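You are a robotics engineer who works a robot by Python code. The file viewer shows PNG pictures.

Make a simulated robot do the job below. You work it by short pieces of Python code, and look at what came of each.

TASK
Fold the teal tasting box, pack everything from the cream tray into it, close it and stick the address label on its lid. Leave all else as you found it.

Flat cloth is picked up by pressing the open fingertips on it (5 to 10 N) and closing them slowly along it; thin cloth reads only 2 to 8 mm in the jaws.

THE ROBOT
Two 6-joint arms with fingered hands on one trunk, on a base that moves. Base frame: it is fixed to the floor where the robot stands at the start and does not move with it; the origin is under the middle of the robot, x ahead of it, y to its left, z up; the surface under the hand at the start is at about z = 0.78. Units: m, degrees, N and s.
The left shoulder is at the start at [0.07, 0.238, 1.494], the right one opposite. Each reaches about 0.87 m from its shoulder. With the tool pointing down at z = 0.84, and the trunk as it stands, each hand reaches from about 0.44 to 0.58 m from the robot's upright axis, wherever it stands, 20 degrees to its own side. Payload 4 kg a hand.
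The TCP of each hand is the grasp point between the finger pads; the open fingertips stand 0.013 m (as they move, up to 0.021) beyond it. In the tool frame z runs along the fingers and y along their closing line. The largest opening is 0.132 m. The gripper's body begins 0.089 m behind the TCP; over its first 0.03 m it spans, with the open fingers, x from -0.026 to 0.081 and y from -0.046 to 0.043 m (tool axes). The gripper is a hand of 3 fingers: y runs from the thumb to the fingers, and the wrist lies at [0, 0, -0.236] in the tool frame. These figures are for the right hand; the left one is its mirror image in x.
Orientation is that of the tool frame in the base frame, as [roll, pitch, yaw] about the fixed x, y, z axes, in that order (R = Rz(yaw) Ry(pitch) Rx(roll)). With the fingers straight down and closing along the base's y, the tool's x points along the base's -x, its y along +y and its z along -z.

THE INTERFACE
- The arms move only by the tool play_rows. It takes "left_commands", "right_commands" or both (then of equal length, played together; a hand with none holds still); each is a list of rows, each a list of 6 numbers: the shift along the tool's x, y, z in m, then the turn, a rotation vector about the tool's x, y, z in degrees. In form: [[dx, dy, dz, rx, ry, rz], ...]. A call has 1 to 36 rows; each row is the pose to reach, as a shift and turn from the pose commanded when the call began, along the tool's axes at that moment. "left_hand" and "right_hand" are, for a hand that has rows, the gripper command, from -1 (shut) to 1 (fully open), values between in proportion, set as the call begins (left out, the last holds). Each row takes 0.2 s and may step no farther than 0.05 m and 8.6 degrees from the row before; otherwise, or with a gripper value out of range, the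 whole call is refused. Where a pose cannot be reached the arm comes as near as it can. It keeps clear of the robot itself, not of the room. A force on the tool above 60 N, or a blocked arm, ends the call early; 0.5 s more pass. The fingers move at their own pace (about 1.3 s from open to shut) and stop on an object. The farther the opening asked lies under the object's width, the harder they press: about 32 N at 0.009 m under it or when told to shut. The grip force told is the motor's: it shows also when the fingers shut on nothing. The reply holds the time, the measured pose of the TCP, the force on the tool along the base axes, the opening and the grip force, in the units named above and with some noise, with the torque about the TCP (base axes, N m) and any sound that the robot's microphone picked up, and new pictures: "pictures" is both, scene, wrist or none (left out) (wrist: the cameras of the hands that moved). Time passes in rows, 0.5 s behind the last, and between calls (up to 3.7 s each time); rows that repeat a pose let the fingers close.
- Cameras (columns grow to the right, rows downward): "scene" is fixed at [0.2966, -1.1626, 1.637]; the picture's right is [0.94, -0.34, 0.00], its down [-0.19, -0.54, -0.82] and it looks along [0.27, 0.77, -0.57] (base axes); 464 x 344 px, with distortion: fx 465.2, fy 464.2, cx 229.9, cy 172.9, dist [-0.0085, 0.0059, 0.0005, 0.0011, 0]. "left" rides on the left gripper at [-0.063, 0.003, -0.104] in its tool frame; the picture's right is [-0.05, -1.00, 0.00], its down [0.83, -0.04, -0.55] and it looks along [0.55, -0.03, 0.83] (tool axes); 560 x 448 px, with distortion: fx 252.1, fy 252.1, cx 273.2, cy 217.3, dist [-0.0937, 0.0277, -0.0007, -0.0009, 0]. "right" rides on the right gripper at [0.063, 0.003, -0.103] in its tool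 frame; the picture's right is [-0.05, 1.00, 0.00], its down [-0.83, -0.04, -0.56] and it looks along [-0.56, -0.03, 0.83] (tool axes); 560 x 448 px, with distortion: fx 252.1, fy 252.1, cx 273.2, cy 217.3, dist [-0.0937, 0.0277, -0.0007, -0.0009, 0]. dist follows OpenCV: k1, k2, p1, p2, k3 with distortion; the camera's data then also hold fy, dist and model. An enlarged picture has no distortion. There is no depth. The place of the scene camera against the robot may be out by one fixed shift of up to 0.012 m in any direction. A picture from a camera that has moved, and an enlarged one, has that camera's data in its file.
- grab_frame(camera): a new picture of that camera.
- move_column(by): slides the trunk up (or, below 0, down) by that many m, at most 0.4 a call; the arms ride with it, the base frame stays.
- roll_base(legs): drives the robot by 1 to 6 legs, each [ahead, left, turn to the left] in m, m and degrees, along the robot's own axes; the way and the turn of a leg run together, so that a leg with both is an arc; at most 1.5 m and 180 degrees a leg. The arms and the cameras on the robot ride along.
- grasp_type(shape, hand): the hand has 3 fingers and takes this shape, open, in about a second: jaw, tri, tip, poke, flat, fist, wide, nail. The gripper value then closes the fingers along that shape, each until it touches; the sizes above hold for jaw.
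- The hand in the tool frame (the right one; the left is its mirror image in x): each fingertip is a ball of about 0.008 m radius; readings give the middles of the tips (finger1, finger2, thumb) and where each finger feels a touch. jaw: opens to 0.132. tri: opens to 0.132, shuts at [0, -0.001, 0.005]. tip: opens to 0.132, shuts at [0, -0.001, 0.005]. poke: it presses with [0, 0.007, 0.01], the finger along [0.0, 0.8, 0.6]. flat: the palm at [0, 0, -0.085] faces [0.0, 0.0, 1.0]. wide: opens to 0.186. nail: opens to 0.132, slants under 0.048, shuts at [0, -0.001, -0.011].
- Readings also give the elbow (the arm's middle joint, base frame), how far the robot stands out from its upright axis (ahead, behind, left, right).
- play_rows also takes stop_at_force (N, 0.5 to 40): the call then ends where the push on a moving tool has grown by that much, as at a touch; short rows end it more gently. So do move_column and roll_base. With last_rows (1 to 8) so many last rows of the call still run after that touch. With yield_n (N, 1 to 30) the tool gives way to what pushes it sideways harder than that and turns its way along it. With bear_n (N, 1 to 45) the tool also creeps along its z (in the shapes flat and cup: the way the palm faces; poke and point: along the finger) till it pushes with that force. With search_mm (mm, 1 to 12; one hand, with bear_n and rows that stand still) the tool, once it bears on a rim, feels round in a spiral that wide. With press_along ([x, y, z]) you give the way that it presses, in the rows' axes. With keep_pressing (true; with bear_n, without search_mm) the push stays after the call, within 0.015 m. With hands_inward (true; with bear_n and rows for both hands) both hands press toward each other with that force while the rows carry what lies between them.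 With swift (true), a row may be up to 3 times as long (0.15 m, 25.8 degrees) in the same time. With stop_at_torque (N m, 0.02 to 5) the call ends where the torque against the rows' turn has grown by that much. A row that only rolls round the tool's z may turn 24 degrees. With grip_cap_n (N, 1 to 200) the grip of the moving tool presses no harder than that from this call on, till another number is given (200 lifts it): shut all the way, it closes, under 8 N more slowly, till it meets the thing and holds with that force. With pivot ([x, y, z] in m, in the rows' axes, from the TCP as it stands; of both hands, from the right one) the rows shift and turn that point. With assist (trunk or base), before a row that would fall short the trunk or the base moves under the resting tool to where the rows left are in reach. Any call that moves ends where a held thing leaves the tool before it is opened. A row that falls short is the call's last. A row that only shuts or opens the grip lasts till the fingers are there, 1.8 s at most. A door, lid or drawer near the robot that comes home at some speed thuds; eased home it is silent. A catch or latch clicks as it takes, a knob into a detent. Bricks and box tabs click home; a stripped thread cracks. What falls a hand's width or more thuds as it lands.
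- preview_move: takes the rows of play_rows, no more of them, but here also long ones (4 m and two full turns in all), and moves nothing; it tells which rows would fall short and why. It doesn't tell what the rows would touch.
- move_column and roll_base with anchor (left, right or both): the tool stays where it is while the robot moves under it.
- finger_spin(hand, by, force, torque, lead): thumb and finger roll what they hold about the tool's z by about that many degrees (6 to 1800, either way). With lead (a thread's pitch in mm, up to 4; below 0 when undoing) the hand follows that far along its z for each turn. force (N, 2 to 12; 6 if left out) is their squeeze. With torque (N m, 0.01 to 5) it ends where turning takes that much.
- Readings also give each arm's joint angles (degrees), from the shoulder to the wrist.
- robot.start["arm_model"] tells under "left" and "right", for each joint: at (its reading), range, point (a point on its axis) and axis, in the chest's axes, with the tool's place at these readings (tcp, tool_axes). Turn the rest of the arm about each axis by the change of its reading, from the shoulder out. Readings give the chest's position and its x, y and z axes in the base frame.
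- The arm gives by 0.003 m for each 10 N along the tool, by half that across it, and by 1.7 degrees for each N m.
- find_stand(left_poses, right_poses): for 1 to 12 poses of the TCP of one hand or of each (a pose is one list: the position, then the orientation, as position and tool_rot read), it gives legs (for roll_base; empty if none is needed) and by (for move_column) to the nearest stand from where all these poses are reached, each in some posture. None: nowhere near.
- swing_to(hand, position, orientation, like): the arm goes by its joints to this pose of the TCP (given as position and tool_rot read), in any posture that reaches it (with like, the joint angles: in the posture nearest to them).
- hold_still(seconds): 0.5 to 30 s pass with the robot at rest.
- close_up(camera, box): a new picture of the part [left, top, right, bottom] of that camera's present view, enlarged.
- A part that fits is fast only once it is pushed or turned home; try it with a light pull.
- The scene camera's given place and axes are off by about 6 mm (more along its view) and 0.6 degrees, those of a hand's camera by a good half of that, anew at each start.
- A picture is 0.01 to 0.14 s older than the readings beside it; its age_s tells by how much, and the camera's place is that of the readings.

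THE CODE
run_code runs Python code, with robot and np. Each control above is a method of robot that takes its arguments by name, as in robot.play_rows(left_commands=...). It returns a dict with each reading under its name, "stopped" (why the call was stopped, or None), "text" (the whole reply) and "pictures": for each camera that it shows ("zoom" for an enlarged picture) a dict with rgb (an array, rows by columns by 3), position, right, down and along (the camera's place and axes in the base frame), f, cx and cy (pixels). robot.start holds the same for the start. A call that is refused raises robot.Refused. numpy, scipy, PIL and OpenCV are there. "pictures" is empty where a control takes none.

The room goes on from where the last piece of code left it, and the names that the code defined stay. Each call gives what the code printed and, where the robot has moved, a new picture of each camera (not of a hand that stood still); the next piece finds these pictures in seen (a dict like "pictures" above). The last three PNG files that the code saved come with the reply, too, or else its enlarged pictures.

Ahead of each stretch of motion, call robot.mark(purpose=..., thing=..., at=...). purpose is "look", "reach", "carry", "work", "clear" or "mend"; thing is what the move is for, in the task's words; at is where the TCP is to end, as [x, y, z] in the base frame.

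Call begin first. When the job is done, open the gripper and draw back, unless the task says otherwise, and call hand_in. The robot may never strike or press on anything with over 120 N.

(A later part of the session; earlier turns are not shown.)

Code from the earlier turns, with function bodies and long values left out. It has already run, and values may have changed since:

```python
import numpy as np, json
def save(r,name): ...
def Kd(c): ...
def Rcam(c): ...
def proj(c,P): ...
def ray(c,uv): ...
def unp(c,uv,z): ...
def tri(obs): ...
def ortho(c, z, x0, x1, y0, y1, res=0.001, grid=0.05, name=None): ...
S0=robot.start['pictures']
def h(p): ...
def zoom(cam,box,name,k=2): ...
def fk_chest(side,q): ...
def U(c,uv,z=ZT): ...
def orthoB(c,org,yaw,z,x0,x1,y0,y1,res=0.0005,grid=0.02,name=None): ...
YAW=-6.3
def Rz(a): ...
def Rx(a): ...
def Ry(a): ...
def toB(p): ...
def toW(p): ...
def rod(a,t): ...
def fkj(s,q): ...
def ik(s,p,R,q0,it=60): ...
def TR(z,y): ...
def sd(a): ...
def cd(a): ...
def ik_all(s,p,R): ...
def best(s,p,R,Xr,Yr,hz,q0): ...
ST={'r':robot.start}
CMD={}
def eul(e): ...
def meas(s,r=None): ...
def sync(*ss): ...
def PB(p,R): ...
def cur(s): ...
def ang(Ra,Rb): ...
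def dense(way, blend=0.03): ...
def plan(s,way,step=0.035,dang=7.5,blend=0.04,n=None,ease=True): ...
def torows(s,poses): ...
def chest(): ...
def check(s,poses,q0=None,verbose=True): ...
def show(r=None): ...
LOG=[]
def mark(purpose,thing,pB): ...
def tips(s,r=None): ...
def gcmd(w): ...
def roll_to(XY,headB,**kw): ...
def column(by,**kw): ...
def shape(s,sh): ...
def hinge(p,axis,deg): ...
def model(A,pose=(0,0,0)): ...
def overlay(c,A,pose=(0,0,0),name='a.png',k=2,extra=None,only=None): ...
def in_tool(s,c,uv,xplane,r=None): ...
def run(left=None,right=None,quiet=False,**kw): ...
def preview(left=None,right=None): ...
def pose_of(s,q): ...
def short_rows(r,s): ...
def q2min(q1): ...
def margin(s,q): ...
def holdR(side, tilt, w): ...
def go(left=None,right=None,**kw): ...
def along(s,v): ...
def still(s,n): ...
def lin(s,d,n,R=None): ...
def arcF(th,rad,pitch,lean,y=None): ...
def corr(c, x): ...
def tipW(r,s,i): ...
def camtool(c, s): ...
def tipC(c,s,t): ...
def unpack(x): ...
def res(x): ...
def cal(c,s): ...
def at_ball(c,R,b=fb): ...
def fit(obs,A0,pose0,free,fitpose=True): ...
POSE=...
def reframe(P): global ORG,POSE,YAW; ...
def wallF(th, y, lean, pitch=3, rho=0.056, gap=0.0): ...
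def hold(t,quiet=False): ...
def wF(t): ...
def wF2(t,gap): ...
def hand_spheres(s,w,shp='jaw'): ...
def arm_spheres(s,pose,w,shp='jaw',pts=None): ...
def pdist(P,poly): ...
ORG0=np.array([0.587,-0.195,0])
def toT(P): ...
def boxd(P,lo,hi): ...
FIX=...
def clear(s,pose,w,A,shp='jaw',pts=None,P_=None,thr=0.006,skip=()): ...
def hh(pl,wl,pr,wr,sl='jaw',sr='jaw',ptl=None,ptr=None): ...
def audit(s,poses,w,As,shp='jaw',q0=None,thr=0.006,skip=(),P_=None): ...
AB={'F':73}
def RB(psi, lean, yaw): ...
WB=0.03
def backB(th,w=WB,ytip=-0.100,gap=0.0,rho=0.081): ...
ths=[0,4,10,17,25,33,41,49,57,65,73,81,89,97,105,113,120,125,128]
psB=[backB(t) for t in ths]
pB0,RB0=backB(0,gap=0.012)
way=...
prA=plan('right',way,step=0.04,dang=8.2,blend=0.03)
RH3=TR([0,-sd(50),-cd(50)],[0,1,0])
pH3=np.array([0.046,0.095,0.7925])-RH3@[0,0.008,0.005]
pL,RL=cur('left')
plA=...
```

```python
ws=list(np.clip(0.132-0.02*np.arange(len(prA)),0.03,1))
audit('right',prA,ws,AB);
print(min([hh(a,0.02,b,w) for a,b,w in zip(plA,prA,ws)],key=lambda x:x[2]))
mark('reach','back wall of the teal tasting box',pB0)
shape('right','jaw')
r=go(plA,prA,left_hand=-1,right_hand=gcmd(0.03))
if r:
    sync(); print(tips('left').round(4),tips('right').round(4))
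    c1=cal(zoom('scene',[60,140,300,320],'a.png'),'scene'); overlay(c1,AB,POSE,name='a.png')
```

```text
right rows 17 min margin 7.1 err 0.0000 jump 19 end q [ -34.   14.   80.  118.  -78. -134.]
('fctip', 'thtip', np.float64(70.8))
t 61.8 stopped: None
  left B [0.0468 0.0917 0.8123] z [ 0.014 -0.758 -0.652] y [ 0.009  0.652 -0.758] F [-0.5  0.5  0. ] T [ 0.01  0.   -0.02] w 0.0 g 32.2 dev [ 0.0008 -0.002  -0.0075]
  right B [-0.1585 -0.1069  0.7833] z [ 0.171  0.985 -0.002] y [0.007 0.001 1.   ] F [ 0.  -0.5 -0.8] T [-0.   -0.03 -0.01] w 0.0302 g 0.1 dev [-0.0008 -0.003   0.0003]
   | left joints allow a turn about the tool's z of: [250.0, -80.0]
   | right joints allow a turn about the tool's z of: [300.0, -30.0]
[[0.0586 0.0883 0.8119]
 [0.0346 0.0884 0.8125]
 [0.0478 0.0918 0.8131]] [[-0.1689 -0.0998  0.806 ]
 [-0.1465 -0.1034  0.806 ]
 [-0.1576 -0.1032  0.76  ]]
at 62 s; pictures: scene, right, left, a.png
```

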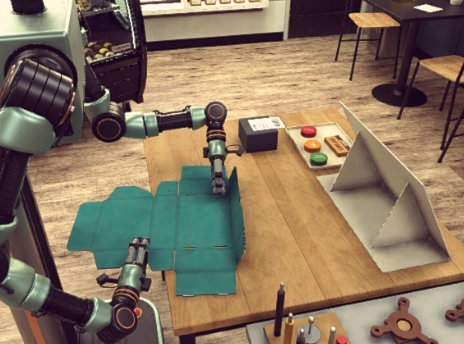

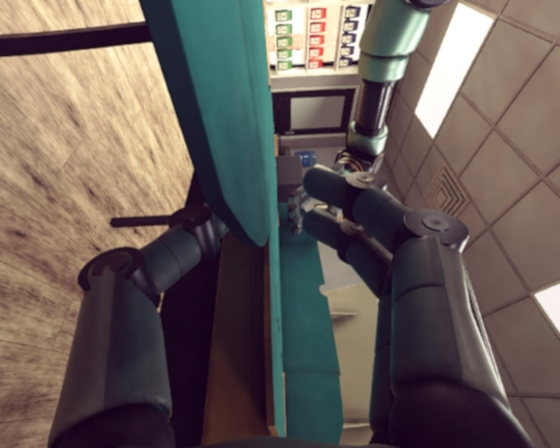

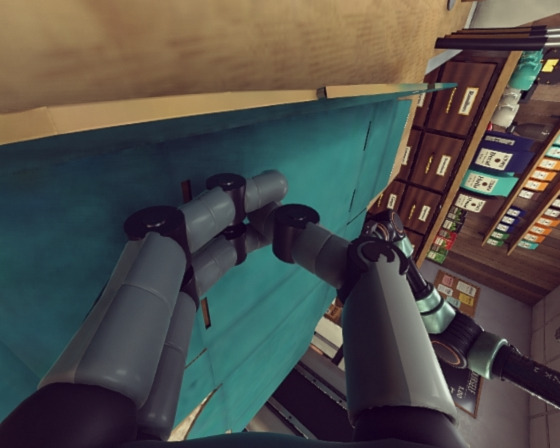

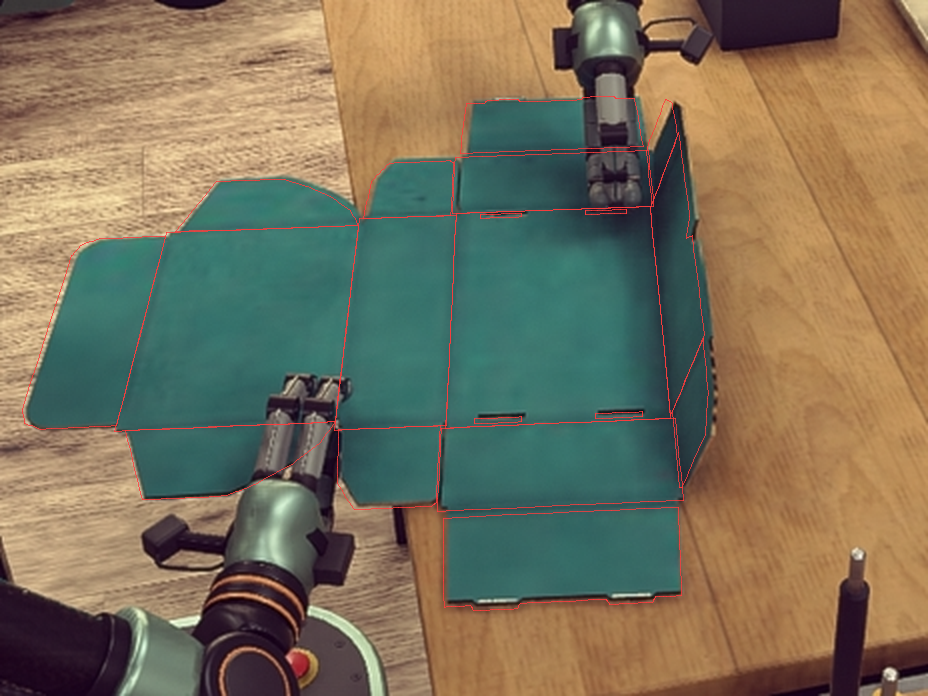

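```python
mark('work','hold the teal tasting box down',[0.047,0.092,0.792])
ps=lin('left',[0,0,-0.017],3); ps+=[ps[-1]]*3
r=run(left=ps,bear_n=26,press_along=along('left',[0,0,-1]),keep_pressing=True)
print(tips('left').round(4))
sync('right')
ths=[-3,3,10,17,25,33,41,49,57,65,73,81,89,97,102,105,105,105]
psB=[backB(t,ytip=-0.101) for t in ths]
mark('work','fold the back wall of the teal tasting box',psB[-1][0])
r=go(right=psB)
if r:
    c1=cal(zoom('scene',[130,90,330,300],'a.png'),'scene'); overlay(c1,dict(AB,B=105),POSE,name='a.png')
    c2=cal(robot.grab_frame(camera='right')['pictures']['right'],'right'); overlay(c2,dict(AB,B=105),POSE,name='b.png')
```

```text
t 63.4 stopped: None
  left B [0.0479 0.0926 0.7928] z [ 0.017 -0.766 -0.643] y [ 0.015  0.643 -0.766] F [-3.3  0.6 25.6] T [0.09 0.09 0.  ] w 0.0522 g 5.3 dev [0. 0. 0.]
  right B [-0.1599 -0.1059  0.7848] z [0.171 0.985 0.   ] y [-0.005  0.001  1.   ] F [-0.5  0.1 -0.9] T [-0.04 -0.01  0.02] w 0.0302 g 0.1 dev [-0.0014  0.001   0.0015]
   | left_mean force: [-2.73, 2.22, 25.68]
   | left_still pressing with: 26
   | left_touch: [[-0.0115, 0.0152, -0.006], [0.012, 0.0161, -0.0072], [0.002, 0.0001, 0.0019]]
   | right_mean force: [0.45, -0.05, -0.21]
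   | left joints allow a turn about the tool's z of: [250.0, -90.0]
[[0.0596 0.0867 0.7984]
 [0.036  0.0863 0.7996]
 [0.0482 0.0933 0.7935]]
t 67.1 stopped: None
  left B [0.0505 0.0919 0.7907] z [ 0.026 -0.757 -0.653] y [ 0.017  0.654 -0.757] F [ 1.3  0.1 24.8] T [0.28 0.02 0.11] w 0.0 g 4.6 dev [ 0.0026 -0.0007 -0.0021]
  right B [-0.0409 -0.1046  0.8642] z [ 0.036  0.987 -0.155] y [ 0.999 -0.041 -0.03 ] F [-2.5 -0.7  1.5] T [0.01 0.02 0.01] w 0.0311 g 0.0 dev [ 0.002   0.0015 -0.0003]
   | left_mean force: [1.24, 0.11, 25.0]
   | left_still pressing with: 26
   | left_touch: [[-0.011, 0.0165, -0.0063], [0.0121, 0.0149, -0.0071], -]
   | right_mean force: [-2.62, -0.05, 1.06]
   | right_touch: [-, -, [0.0001, -0.0172, 0.0043]]
   | right joints allow a turn about the tool's z of: [180.0, -160.0]
at 67 s; pictures: scene, right, left, a.png, b.png
```

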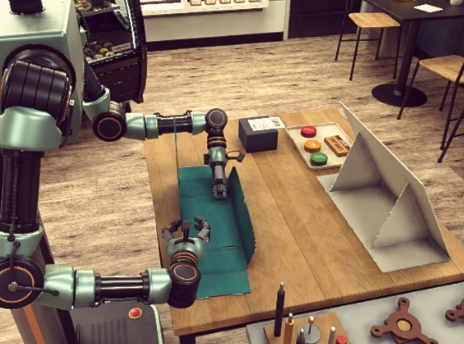

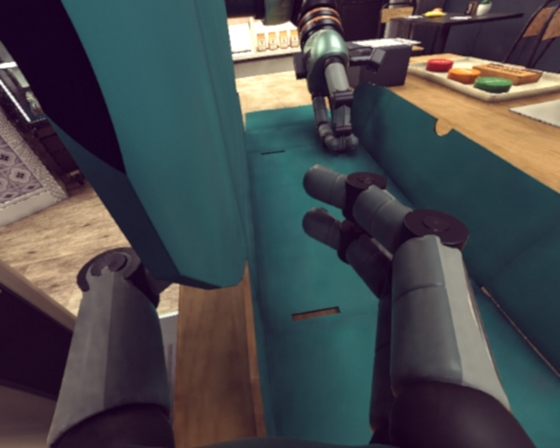

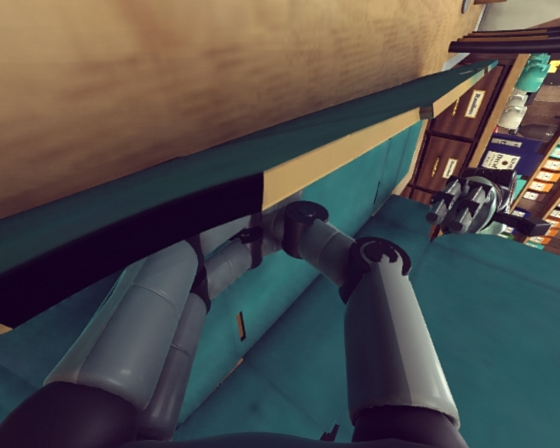

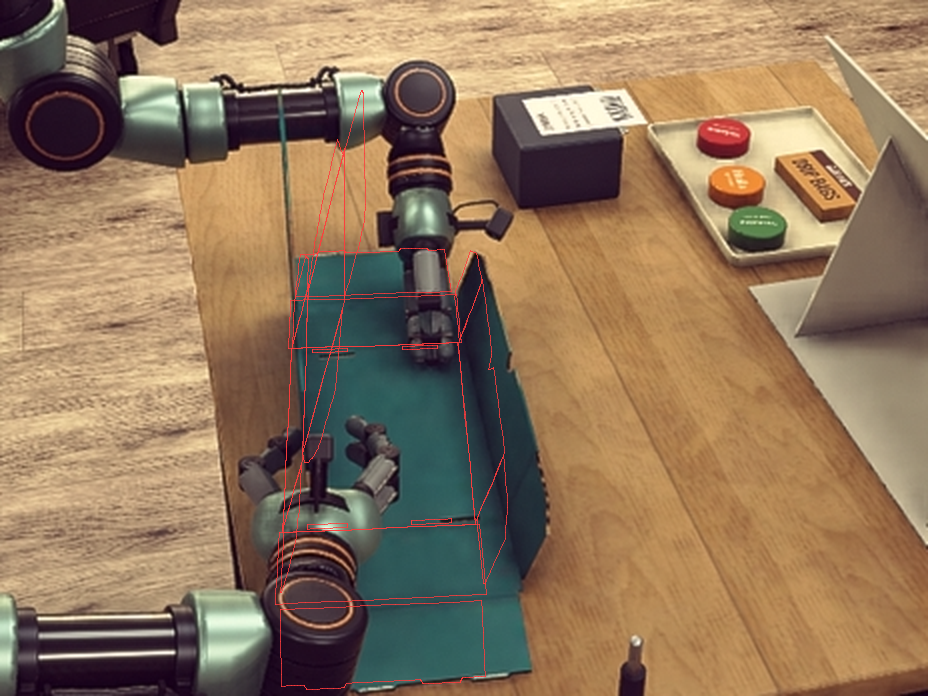

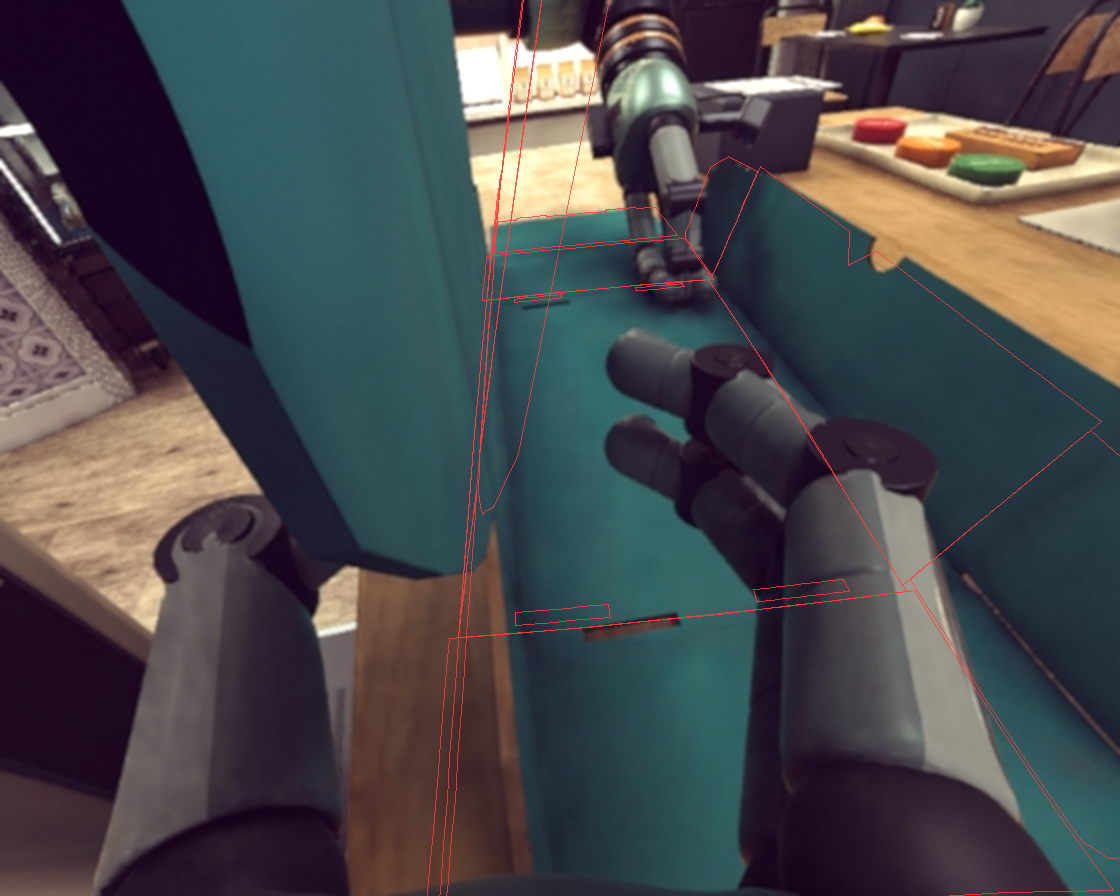

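```python
c3=cal(zoom('scene',[165,215,275,300],'c.png'),'scene')
A,P=fit([(c2,h((583,630)),'slotR1',1),(c2,h((678,615)),'slotR1',0),(c2,h((523,308)),'slotL1',1),(c2,h((569,302)),'slotL1',0),(c2,h((904,258)),'F',4),(c2,h((874,239)),'F',2),(c1,h((532,669)),'iR',1),(c1,h((476,251)),'eFL',3),(c1,h((281,92)),'T',3),(c2,h((964,573)),'eFR',0)],dict(AB,B=97),POSE,['F','B'])
overlay(c1,A,P,name='a.png'); overlay(c2,A,P,name='b.png'); print(tips('right').round(4),ST['r']['left_fingertips'])
```

```text
pose [ 0.0129 -0.0045  4.2636] {'F': 68.9, 'B': 90.8} err mm [1.1 1.1 0.9 0.7 4.6 4.4 2.5 2.6 1.3 1.9]
[[-0.0177 -0.0986  0.8743]
 [-0.0183 -0.1018  0.8518]
 [-0.064  -0.0998  0.8639]] [[-0.0118, -0.009, 0.002], [0.0119, -0.0105, -0.0004], [0.0, -0.002, -0.0003]]
at 67 s; pictures: c.png, a.png, b.png
```

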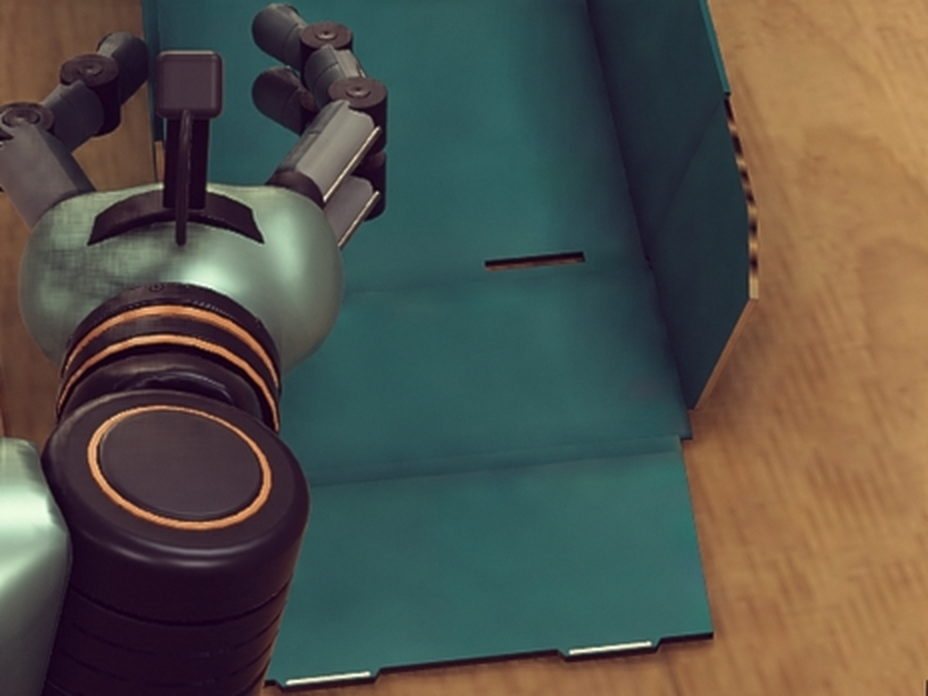

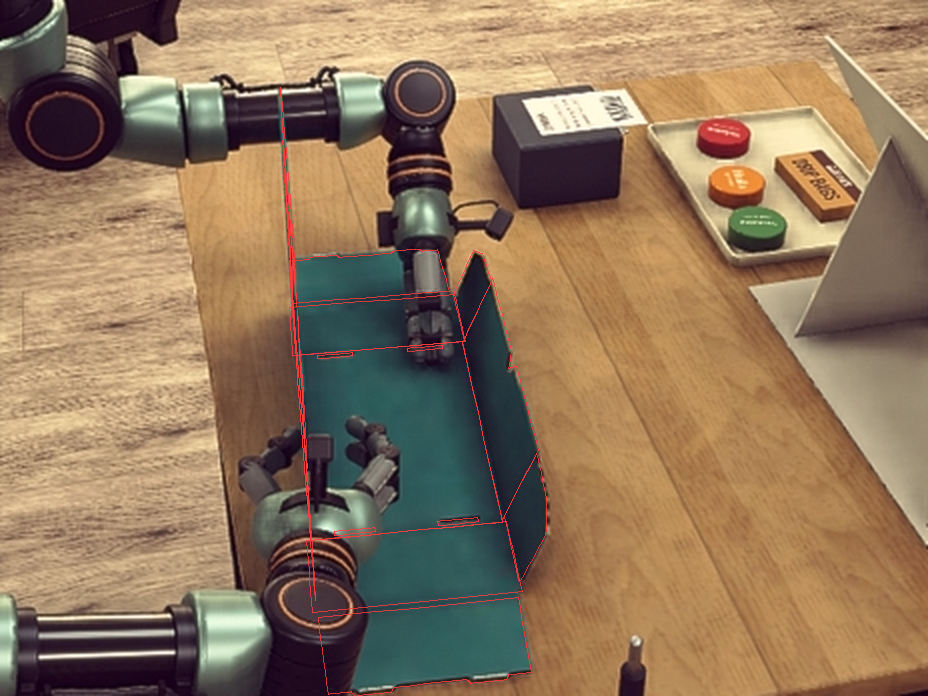

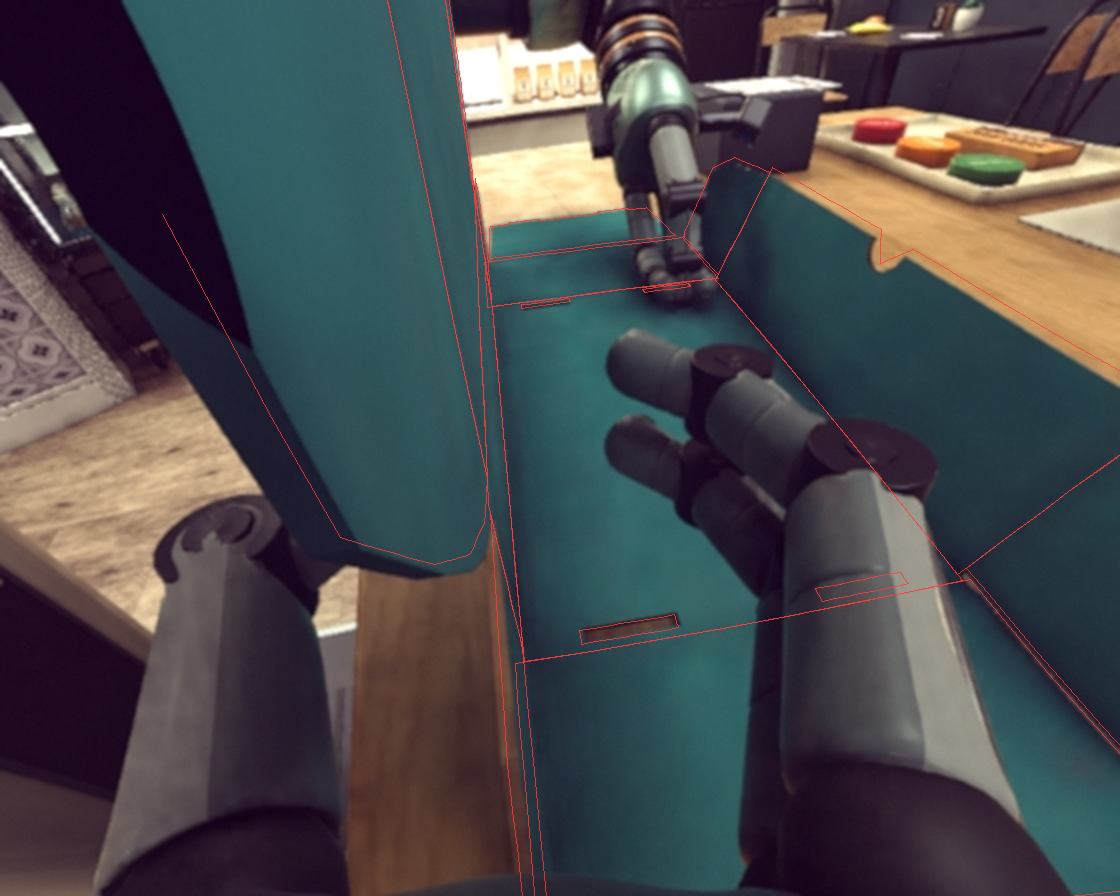

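```python
reframe(P); AB={'F':70}; sync('right')
print(tips('right').round(4),tips('left').round(4)); p0,R0=cur('right'); print(R0.round(3))
print(clear('right',cur('right'),0.03,dict(AB,B=91),thr=0.015))
tb=np.array([0,-0.024,0.004]); t0=p0+R0@tb; print(t0)
def backB2(th,dpsi,rho,y,gam):
    u=np.array([-cd(th),0,sd(th)]); n=np.array([sd(th),0,cd(th)])
    c=np.array([-0.076,y,0.783])+rho*u-0.012*n
    R=Ry(dpsi)@Rx(gam)@R0; return c-R@tb,R
ths=[94,99,105,111,117,123,128,131]
psB=[backB2(t,np.interp(t,[91,131],[0,18]),np.interp(t,[91,99,131],[0.081,0.077,0.073]),np.interp(t,[91,105,131],[-0.090,-0.091,-0.099]),np.interp(t,[91,131],[0,2])) for t in ths]
audit('right',psB,0.03,[dict(AB,B=t) for t in ths],skip=('thtip-lid','thtip-B'),thr=0.008)
for b in (120,125,130): print(b,{k:v for k,v in clear('left',(toB(meas('left')[0]),Rz(YAW).T@meas('left')[1]),0,dict(AB,B=b),thr=0.012).items() if 'dL' in k or 'lid' in k})
```

```text
frame [ 0.5709 -0.2111  0.    ] -11.7 robot at [-0.4    0.005  1.293]
[[-0.0375 -0.0915  0.8743]
 [-0.0383 -0.0947  0.8518]
 [-0.0838 -0.0893  0.8639]] [[0.0558 0.0852 0.7966]
 [0.0321 0.0877 0.7986]
 [0.0446 0.0923 0.7924]]
[[ 0.048  0.993  0.109]
 [ 0.151 -0.115  0.982]
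 [ 0.987 -0.03  -0.155]]
{'thtip-B': 2.7, 'th0-B': 7.4, 'th1-B': 9, 'thtip-lid': 0.9, 'th0-lid': 5.2, 'th1-lid': 7.9, 'th1-eBR': 9, 'thtip-dR': 9, 'th0-dR': 7.3, 'th1-dR': 7.6, 'cam-dR': 3.1}
[-0.0844355  -0.08909233  0.86430326]
right rows 8 min margin 30.3 err 0.0000 jump 3 end q [-11.  21.  82. 106. -81.   4.]
   0 m32.8 {'th0-lid': 7.4, 'cam-dR': 3.5}
   1 m32.3 {'th0-B': 7.9, 'th0-lid': 7.5, 'cam-dR': 4.2}
   2 m31.8 {'th0-B': 7.8, 'th0-lid': 7.6, 'cam-dR': 6.0}
   3 m31.5 {'th0-B': 7.7, 'th0-lid': 7.7}
   4 m31.2 {'th0-B': 7.7, 'th0-lid': 7.7, 'th0-dR': 7.9}
   5 m30.8 {'th0-B': 7.7, 'th0-lid': 7.8, 'thtip-dR': 7.7, 'th0-dR': 7.8}
   6 m30.5 {'th0-B': 7.7, 'th0-lid': 7.9, 'thtip-dR': 6.7, 'th0-dR': 7.8}
   7 m30.3 {'th0-B': 7.7, 'th0-lid': 8.0, 'thtip-dR': 6.2, 'th0-dR': 8.0}
120 {}
125 {}
130 {'palm-dL': 3.9, 'body-dL': 4.9, 'abox-dL': 9}
at 67 s; pictures: none, as the robot has not moved
```

```python
mark('work','fold the back wall of the teal tasting box',psB[-1][0])
r=go(right=psB,stop_at_force=7)
r=hold(1.0); r=hold(2.5)
c1=cal(zoom('scene',[130,90,330,300],'a.png'),'scene'); overlay(c1,dict(AB,B=130),POSE,name='a.png')
c2=cal(robot.grab_frame(camera='right')['pictures']['right'],'right'); overlay(c2,dict(AB,B=130),POSE,name='b.png')
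```

```text
t 69.9 stopped: None
  left B [0.0447 0.0934 0.7907] z [-0.031 -0.757 -0.653] y [ 0.066  0.651 -0.757] F [ 0.8 -1.1 24.8] T [ 0.29 -0.04  0.06] w 0.0 g 5.3 dev [ 0.0025 -0.0009 -0.0021]
  right B [-0.0155 -0.1058  0.837 ] z [ 0.07   0.987 -0.144] y [ 0.936 -0.115 -0.332] F [-1.   1.5  1.4] T [-0.01  0.01 -0.01] w 0.0299 g 0.1 dev [-0.0005 -0.0001 -0.0014]
   | left_still pressing with: 26
   | left_touch: [[-0.0115, 0.0149, -0.0056], [0.0119, 0.0143, -0.0071], -]
   | right_touch: [-, -, [-0.0027, -0.0153, 0.0052]]
   | right joints allow a turn about the tool's z of: [160.0, -170.0]
t 70.9 stopped: None
  left B [0.0447 0.0934 0.7907] z [-0.031 -0.757 -0.653] y [ 0.066  0.651 -0.757] F [ 0.4 -0.3 25.8] T [ 0.29 -0.01  0.07] w 0.0 g 4.7 dev [ 0.0025 -0.0009 -0.0021]
  right B [-0.0155 -0.106   0.8367] z [ 0.07   0.987 -0.145] y [ 0.936 -0.115 -0.331] F [-0.9  1.4  1.8] T [-0.02  0.06  0.02] w 0.0304 g 0.1 dev [-0.0005 -0.0003 -0.0017]
   | left_mean force: [0.32, -0.14, 24.93]
   | left_still pressing with: 26
   | left_touch: [[-0.0113, 0.015, -0.006], [0.012, 0.0152, -0.0069], -]
   | right_mean force: [-1.29, 1.56, 1.88]
   | right_touch: [-, -, [-0.0024, -0.016, 0.005]]
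t 73.4 stopped: None
  left B [0.0447 0.0934 0.7907] z [-0.031 -0.757 -0.653] y [ 0.066  0.651 -0.757] F [ 0.5 -0.4 26.2] T [ 0.29 -0.01  0.11] w 0.0 g 5.2 dev [ 0.0025 -0.0009 -0.0021]
  right B [-0.0155 -0.1076  0.8363] z [ 0.07   0.987 -0.145] y [ 0.936 -0.115 -0.331] F [-1.1  0.6  0.6] T [ 0.01 -0.01 -0.02] w 0.0298 g 0.0 dev [-0.0005 -0.0019 -0.0021]
   | left_mean force: [0.33, 0.04, 25.14]
   | left_still pressing with: 26
   | left_touch: [[-0.01, 0.0153, -0.0056], [0.0122, 0.0153, -0.007], -]
   | right_mean force: [-1.18, 0.9, 1.41]
   | right_touch: [-, -, [-0.002, -0.0166, 0.005]]
at 73 s; pictures: scene, right, a.png, b.png
```

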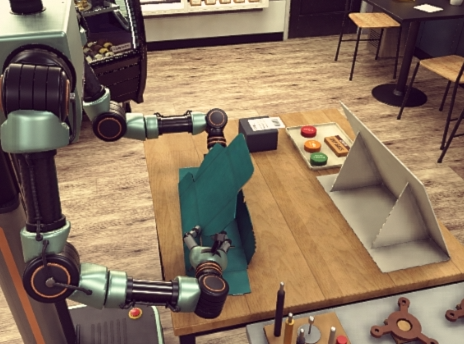

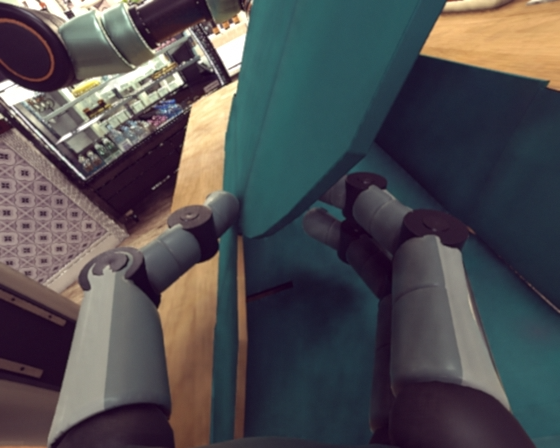

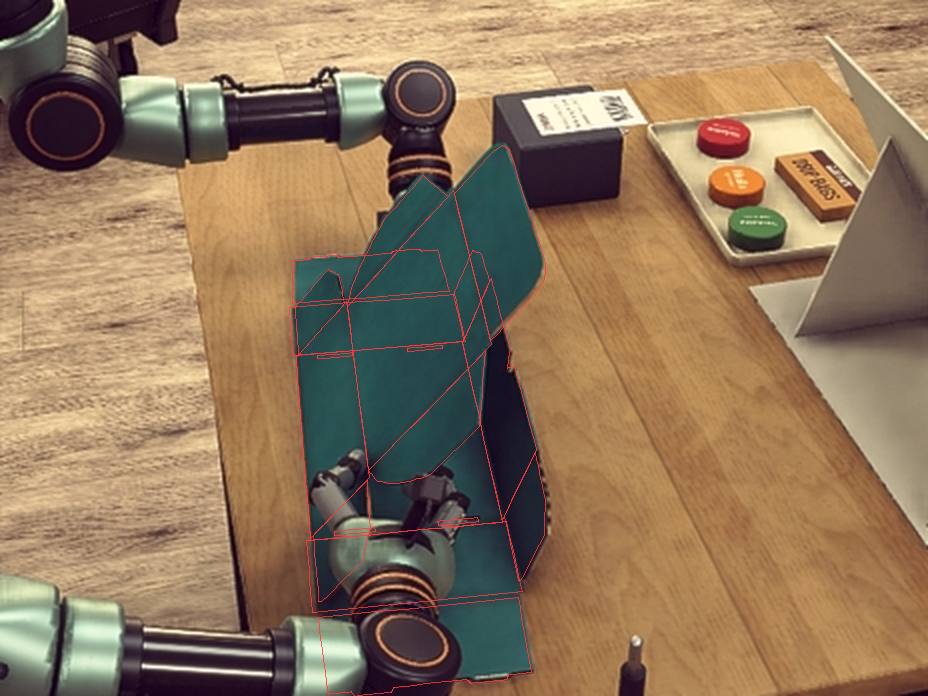

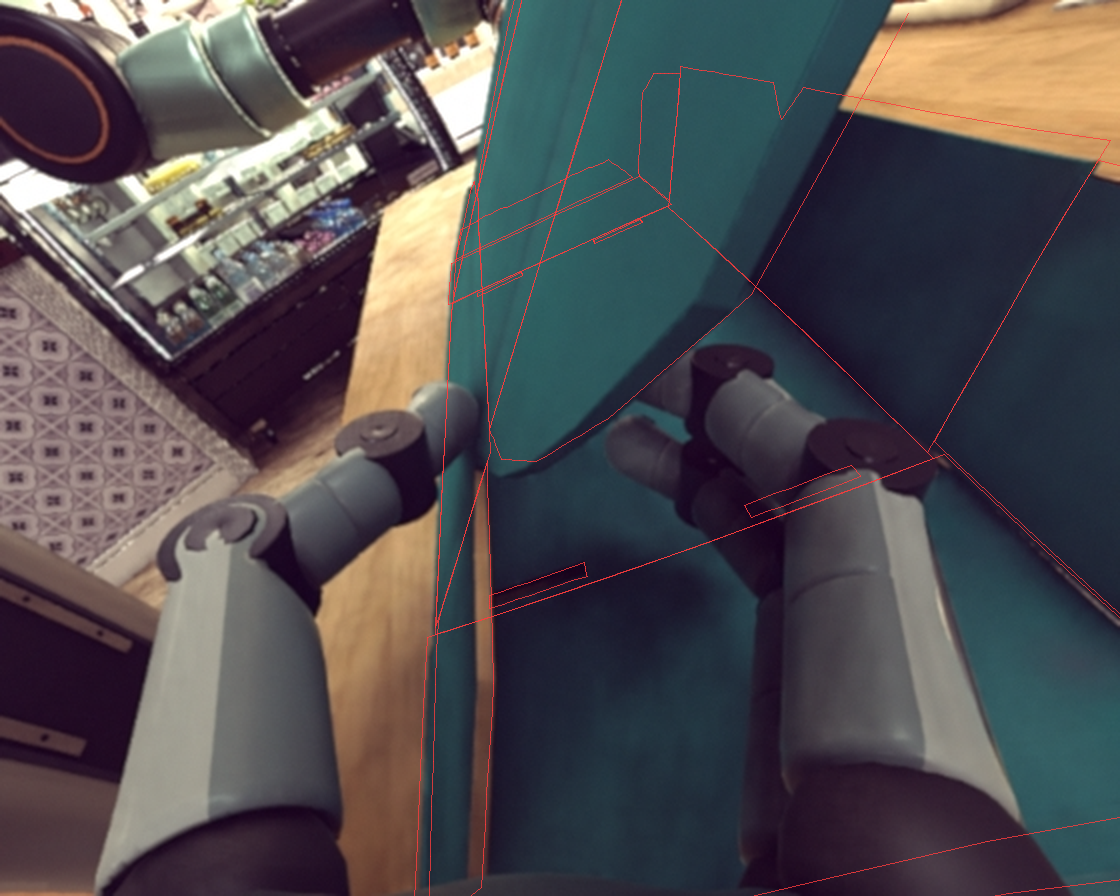

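```python
n130=np.array([sd(130),0,cd(130)])
r=hold(4.0,True); print(r['time'],-(np.array(r['right_mean force'])@Rz(YAW))@n130,(np.array(r['right_mean force'])@Rz(YAW)).round(2))
for x in LOG[-3:]: print(x['time'],-(np.array(x['right_mean force'])@Rz(YAW))@n130)
```

```text
77.4 1.6789952065371878 [-1.15  0.58  1.24]
70.9 2.4185168713991283
73.4 1.931329011008089
77.4 1.6789952065371878
at 77 s; pictures: scene
```

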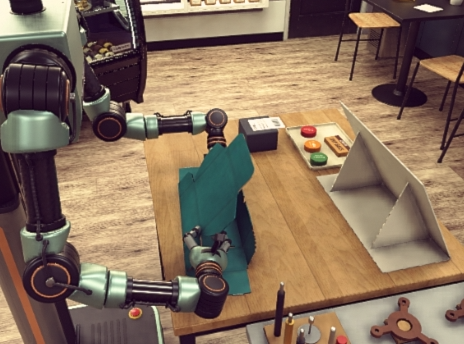

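```python
ths=[127,120,111,102,93,86,80,76,76,76]
psB=[backB2(t,np.interp(t,[76,91,131],[-10,0,18]),np.interp(t,[91,131],[0.079,0.074]),np.interp(t,[76,131],[-0.103,-0.099]),2) for t in ths]
audit('right',psB,0.03,[dict(AB,B=max(t,88)) for t in ths],skip=('thtip-lid','thtip-B'),thr=0.004)
mark('clear','back wall of the teal tasting box',psB[-1][0])
r=go(right=psB)
c1=cal(zoom('scene',[130,90,330,300],'a.png'),'scene'); overlay(c1,dict(AB,B=80),POSE,name='a.png')
c2=cal(robot.grab_frame(camera='right')['pictures']['right'],'right'); overlay(c2,dict(AB,B=80),POSE,name='b.png')
```

```text
right rows 10 min margin 30.7 err 0.0000 jump 5 end q [-26.  26.  96. 115. -73. -28.]
t 80.2 stopped: None
  left B [0.0447 0.0934 0.7907] z [-0.032 -0.757 -0.653] y [ 0.067  0.65  -0.757] F [-0.1  0.6 24.6] T [ 0.3  -0.01  0.05] w 0.0 g 4.5 dev [ 0.0025 -0.0009 -0.0021]
  right B [-0.0832 -0.1106  0.8581] z [ 0.137  0.985 -0.102] y [ 0.982 -0.122  0.147] F [-0.4 -0.9 -0.4] T [ 0.03 -0.    0.04] w 0.0293 g 0.1 dev [ 0.0005 -0.0009 -0.0024]
   | left_mean force: [0.55, 0.13, 24.86]
   | left_still pressing with: 26
   | left_touch: [[-0.0107, 0.0149, -0.0064], [0.0118, 0.015, -0.0068], -]
   | right_mean force: [0.02, 0.17, -0.1]
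   | right_touch: [-, -, [0.0013, -0.0153, 0.0046]]
   | right joints allow a turn about the tool's z of: [200.0, -140.0]
at 80 s; pictures: scene, right, a.png, b.png
```

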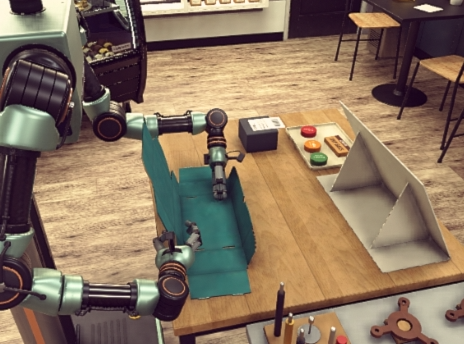

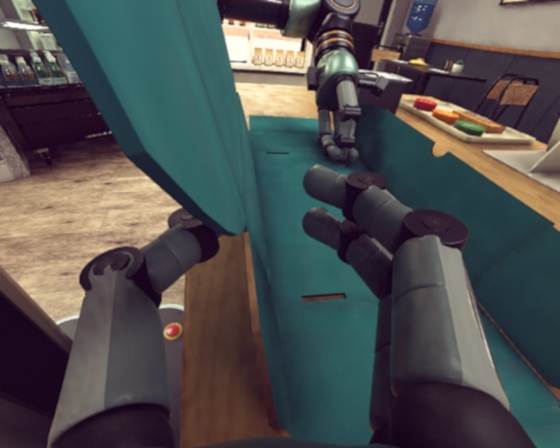

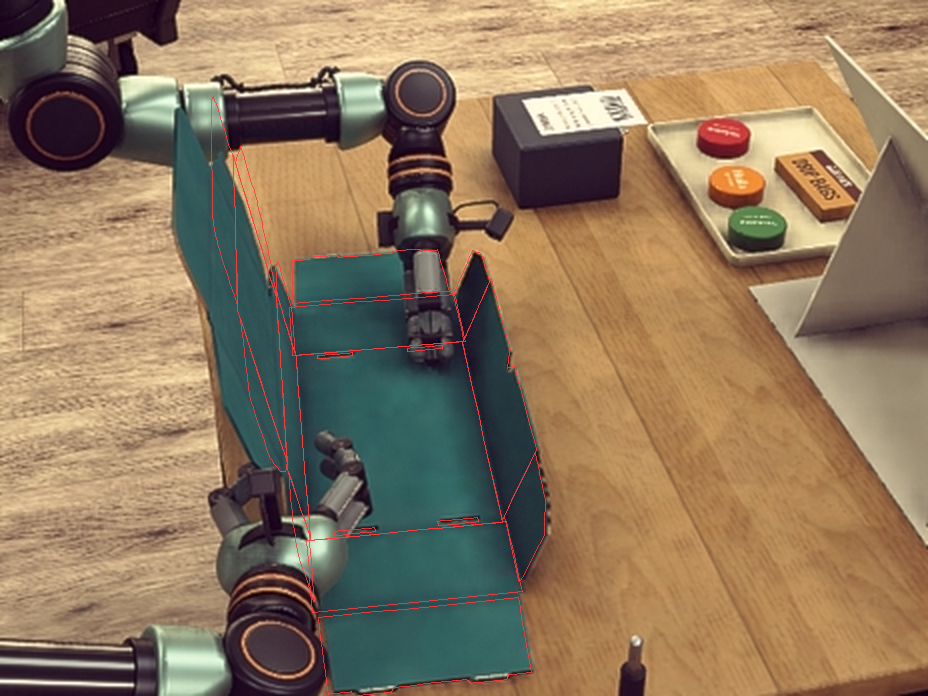

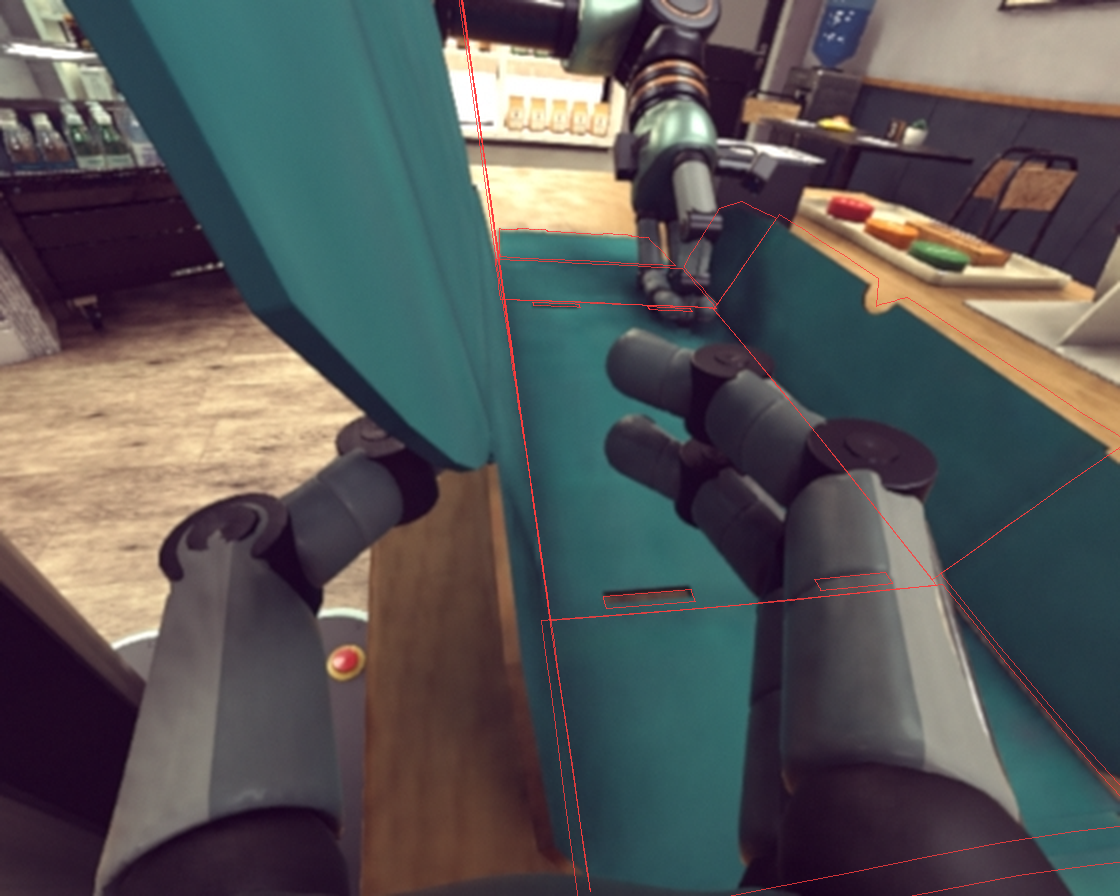

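```python
sync('right'); AB={'F':71,'B':74}
def ear_pt(side,fb_,th,phi,rho=0.040,s=0.054,gap=0.0):
    sg=1 if side=='left' else -1; k=1 if fb_=='F' else -1
    u=np.array([k*cd(th),0,sd(th)]); n=np.array([-k*sd(th),0,cd(th)]); Y=np.array([0,sg,0.])
    e=cd(phi)*Y+sd(phi)*n; m=-sd(phi)*Y+cd(phi)*n
    return np.array([k*0.076,sg*0.116,0.783])+rho*u+s*e-(0.012+gap)*m
def RE(side,lean,yaw=0):
    sg=1 if side=='left' else -1
    return Rz(-sg*yaw)@TR([0,-sg*sd(lean),-cd(lean)],[1,0,0])
def digit(side,which,w):
    k=1 if side=='right' else -1
    return np.array([0,-w/2-0.009,0.004]) if which=='th' else np.array([0.012*k,w/2+0.008,0.005])
def ear_pose(side,fb_,phi,th,lean=45,gap=0.0,w=0.03,s=0.054,rho=0.040):
    R=RE(side,lean); c=ear_pt(side,fb_,th,phi,rho=rho,s=s,gap=gap); return c-R@digit(side,'th' if fb_=='B' else 'f',w),R
def wth(phi,t0): return t0+np.interp(phi,[0,30,60,90,135],[0,7,6,0,-6])
p0,R0=cur('right')
appr=plan('right',[(p0+[-0.006,-0.06,-0.008],RE('right',70)),ear_pose('right','B',0,72,52,0.006)],step=0.03,blend=0.03,ease=False)
phis=[8,22,38,54,70,86,100,113,124,133]
foldB=[ear_pose('right','B',f,wth(f,73),np.interp(f,[0,50],[50,45])) for f in phis]
audit('right',appr+foldB,0.03,[AB]*len(appr)+[dict(AB,B=wth(f,73),eBR=f) for f in phis],skip=('thtip-eBR',),thr=0.004)
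phis2=[133,120,100,80,65]
backB_=[ear_pose('right','B',f,wth(f,73),45) for f in phis2]
pF0=ear_pose('right','F',0,71,42,0.008)
wayF=backB_[1:]+[(np.array([0.02,-0.195,0.832]),RE('right',42)),(pF0[0]+[0,-0.042,0.004],pF0[1]),pF0]
foldF=[ear_pose('right','F',f,wth(f,71),np.interp(f,[0,90],[42,45])) for f in phis]
sv=CMD['right']; CMD['right']=PB(*foldB[-1]); trF=plan('right',wayF,step=0.028,blend=0.02,ease=False); CMD['right']=sv
audit('right',trF+foldF,0.03,[dict(AB,eBR=e) for e in [120,95]+[78]*(len(trF)-2)]+[dict(AB,eBR=78,F=wth(f,71),eFR=f) for f in phis],skip=('fctip-eFR','fatip-eFR'),thr=0.004);
```

```text
right rows 15 min margin 24.3 err 0.0000 jump 10 end q [-12.  15. 112.  59. -89.  15.]
right rows 19 min margin 24.5 err 0.0000 jump 51 end q [ -3.  15. 102.  60. -90.  12.]
   6 m26.8 {'ft-tools': 2.7}
   7 m26.1 {'wrist-tools': -1.1}
   8 m25.9 {'wrist-tools': -0.3}
   14 m28.7 {'thtip-eBR': 2.5}
   15 m27.6 {'thtip-eBR': -1.5, 'th0-eBR': -1.1, 'th1-eBR': 3.4}
   16 m26.5 {'th0-eBR': 3.1, 'th1-eBR': -2.2}
   17 m25.5 {'th1-eBR': -1.3}
   18 m24.5 {'th1-eBR': 1.9}
at 80 s; pictures: none, as the robot has not moved
```

```python
p,e=tri([(cal(S0['right'],'right'),(83,194)),(cal(S0['scene'],'scene'),(281.5,282))]); print('tall tool top',((p-ORG0)@Rz(-6.3)).round(3),toB(p).round(3),e)
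p,e=tri([(cal(S0['right'],'right'),(52,194)),(cal(S0['scene'],'scene'),(290.5,313))]); print('2nd tool top',((p-ORG0)@Rz(-6.3)).round(3),toB(p).round(3),e)
WE=0.02
appr=plan('right',[(p0+[-0.006,-0.06,-0.008],RE('right',70)),ear_pose('right','B',0,72,52,0.006,w=WE)],step=0.03,blend=0.03,ease=False)
phis=[8,22,38,54,70,86,100,113,123,130]
foldB=[ear_pose('right','B',f,wth(f,73),np.interp(f,[0,50],[50,45]),w=WE) for f in phis]
mark('work','fold the ears of the teal tasting box',foldB[-1][0])
r=go(right=appr+foldB+[foldB[-1]]*3,right_hand=gcmd(WE))
c1=cal(zoom('scene',[150,150,290,300],'a.png'),'scene'); overlay(c1,dict(AB,eBR=130,B=68),POSE,name='a.png')
c2=cal(robot.grab_frame(camera='right')['pictures']['right'],'right'); overlay(c2,dict(AB,eBR=130,B=68),POSE,name='b.png')
```

```text
tall tool top [ 0.055 -0.35   0.847] [ 0.1   -0.324  0.847] [0.03560697738077839, 0.035606977380778386]
2nd tool top [ 0.06  -0.417  0.828] [ 0.111 -0.39   0.828] [0.028442724683569093, 0.028442724683569155]
t 83.9 stopped: None
  left B [0.0462 0.0958 0.7896] z [-0.032 -0.755 -0.654] y [ 0.067  0.652 -0.756] F [ 1.8  3.8 25. ] T [ 0.33  0.01 -0.02] w 0.0 g 5.2 dev [ 0.0041  0.0015 -0.0032]
  right B [-0.0259 -0.0908  0.843 ] z [-0.005  0.707 -0.707] y [ 1.     0.004 -0.002] F [-0.2 -0.1  0.3] T [0.02 0.   0.  ] w 0.0208 g 0.1 dev [0.0009 0.0025 0.0015]
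   | left_mean force: [2.51, 3.28, 25.79]
   | left_still pressing with: 26
   | left_touch: [[-0.0107, 0.0153, -0.0058], [0.012, 0.0153, -0.0071], -]
   | right_mean force: [-0.21, 0.29, 0.33]
   | right joints allow a turn about the tool's z of: [150.0, -180.0]
at 84 s; pictures: scene, right, a.png, b.png
```

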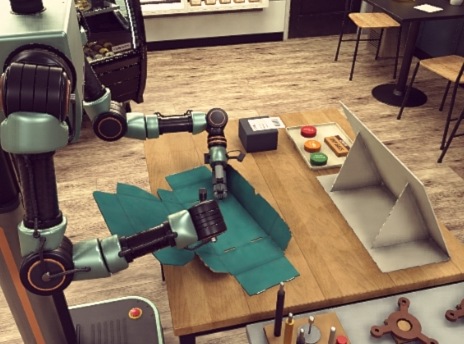

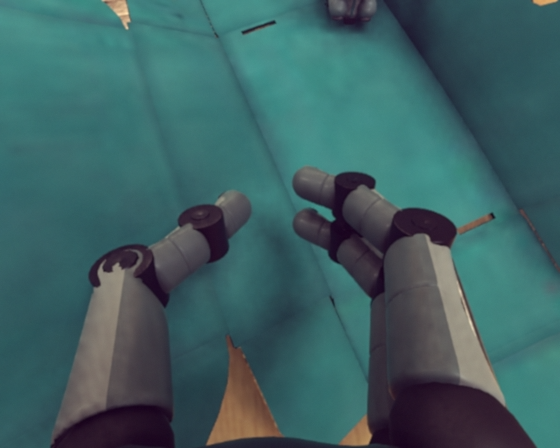

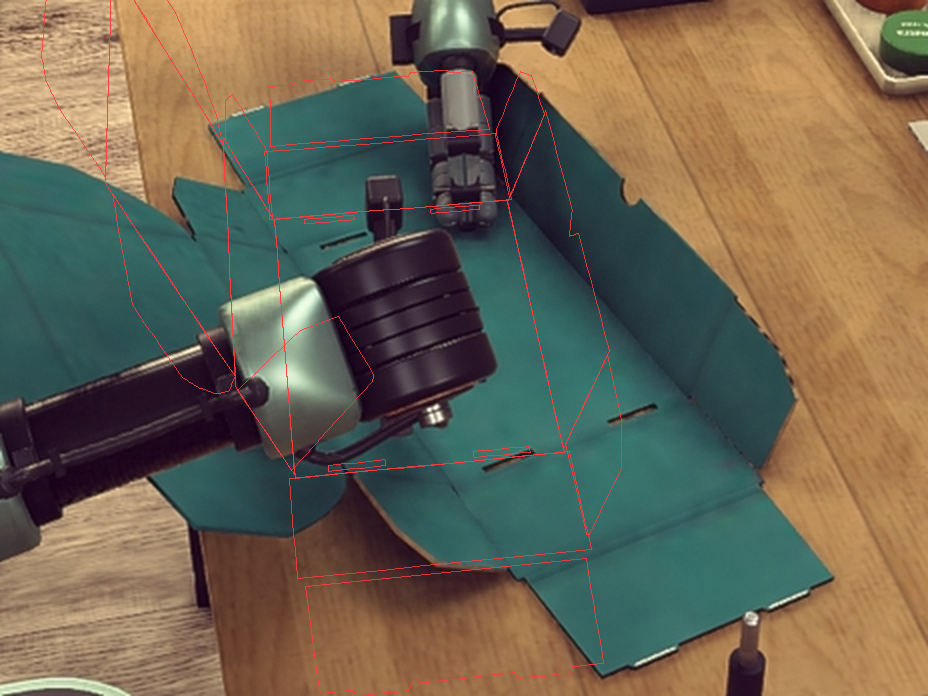

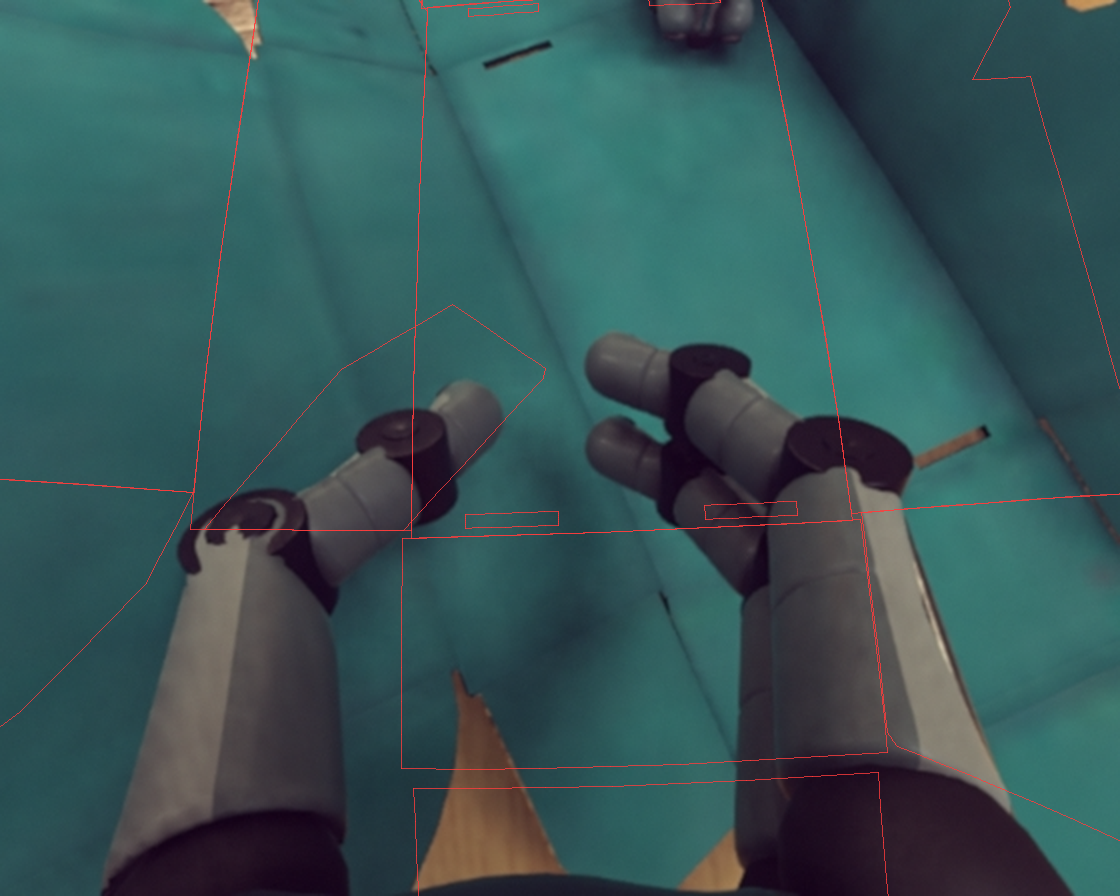

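```python
c1=cal(zoom('scene',[85,150,305,305],'a.png'),'scene')
c3=cal(zoom('left',[0,0,560,448],'c.png'),'left')
A,P=fit([(c2,h((484,65)),'slotL1',2),(c2,h((550,42)),'slotL1',3),(c2,h((985,426)),'slotR0',1),(c2,h((457,670)),'lid',3),(c2,h((255,58)),'lid',0)],dict(AB,B=30),(0.04,-0.01,20),['B'])
overlay(c1,A,P,name='b.png')
```

```text
pose [ 0.0422 -0.0042 20.1073] {'B': 31.6} err mm [2.3 2.2 2.8 1.3 0.2]
at 84 s; pictures: a.png, c.png, b.png
```

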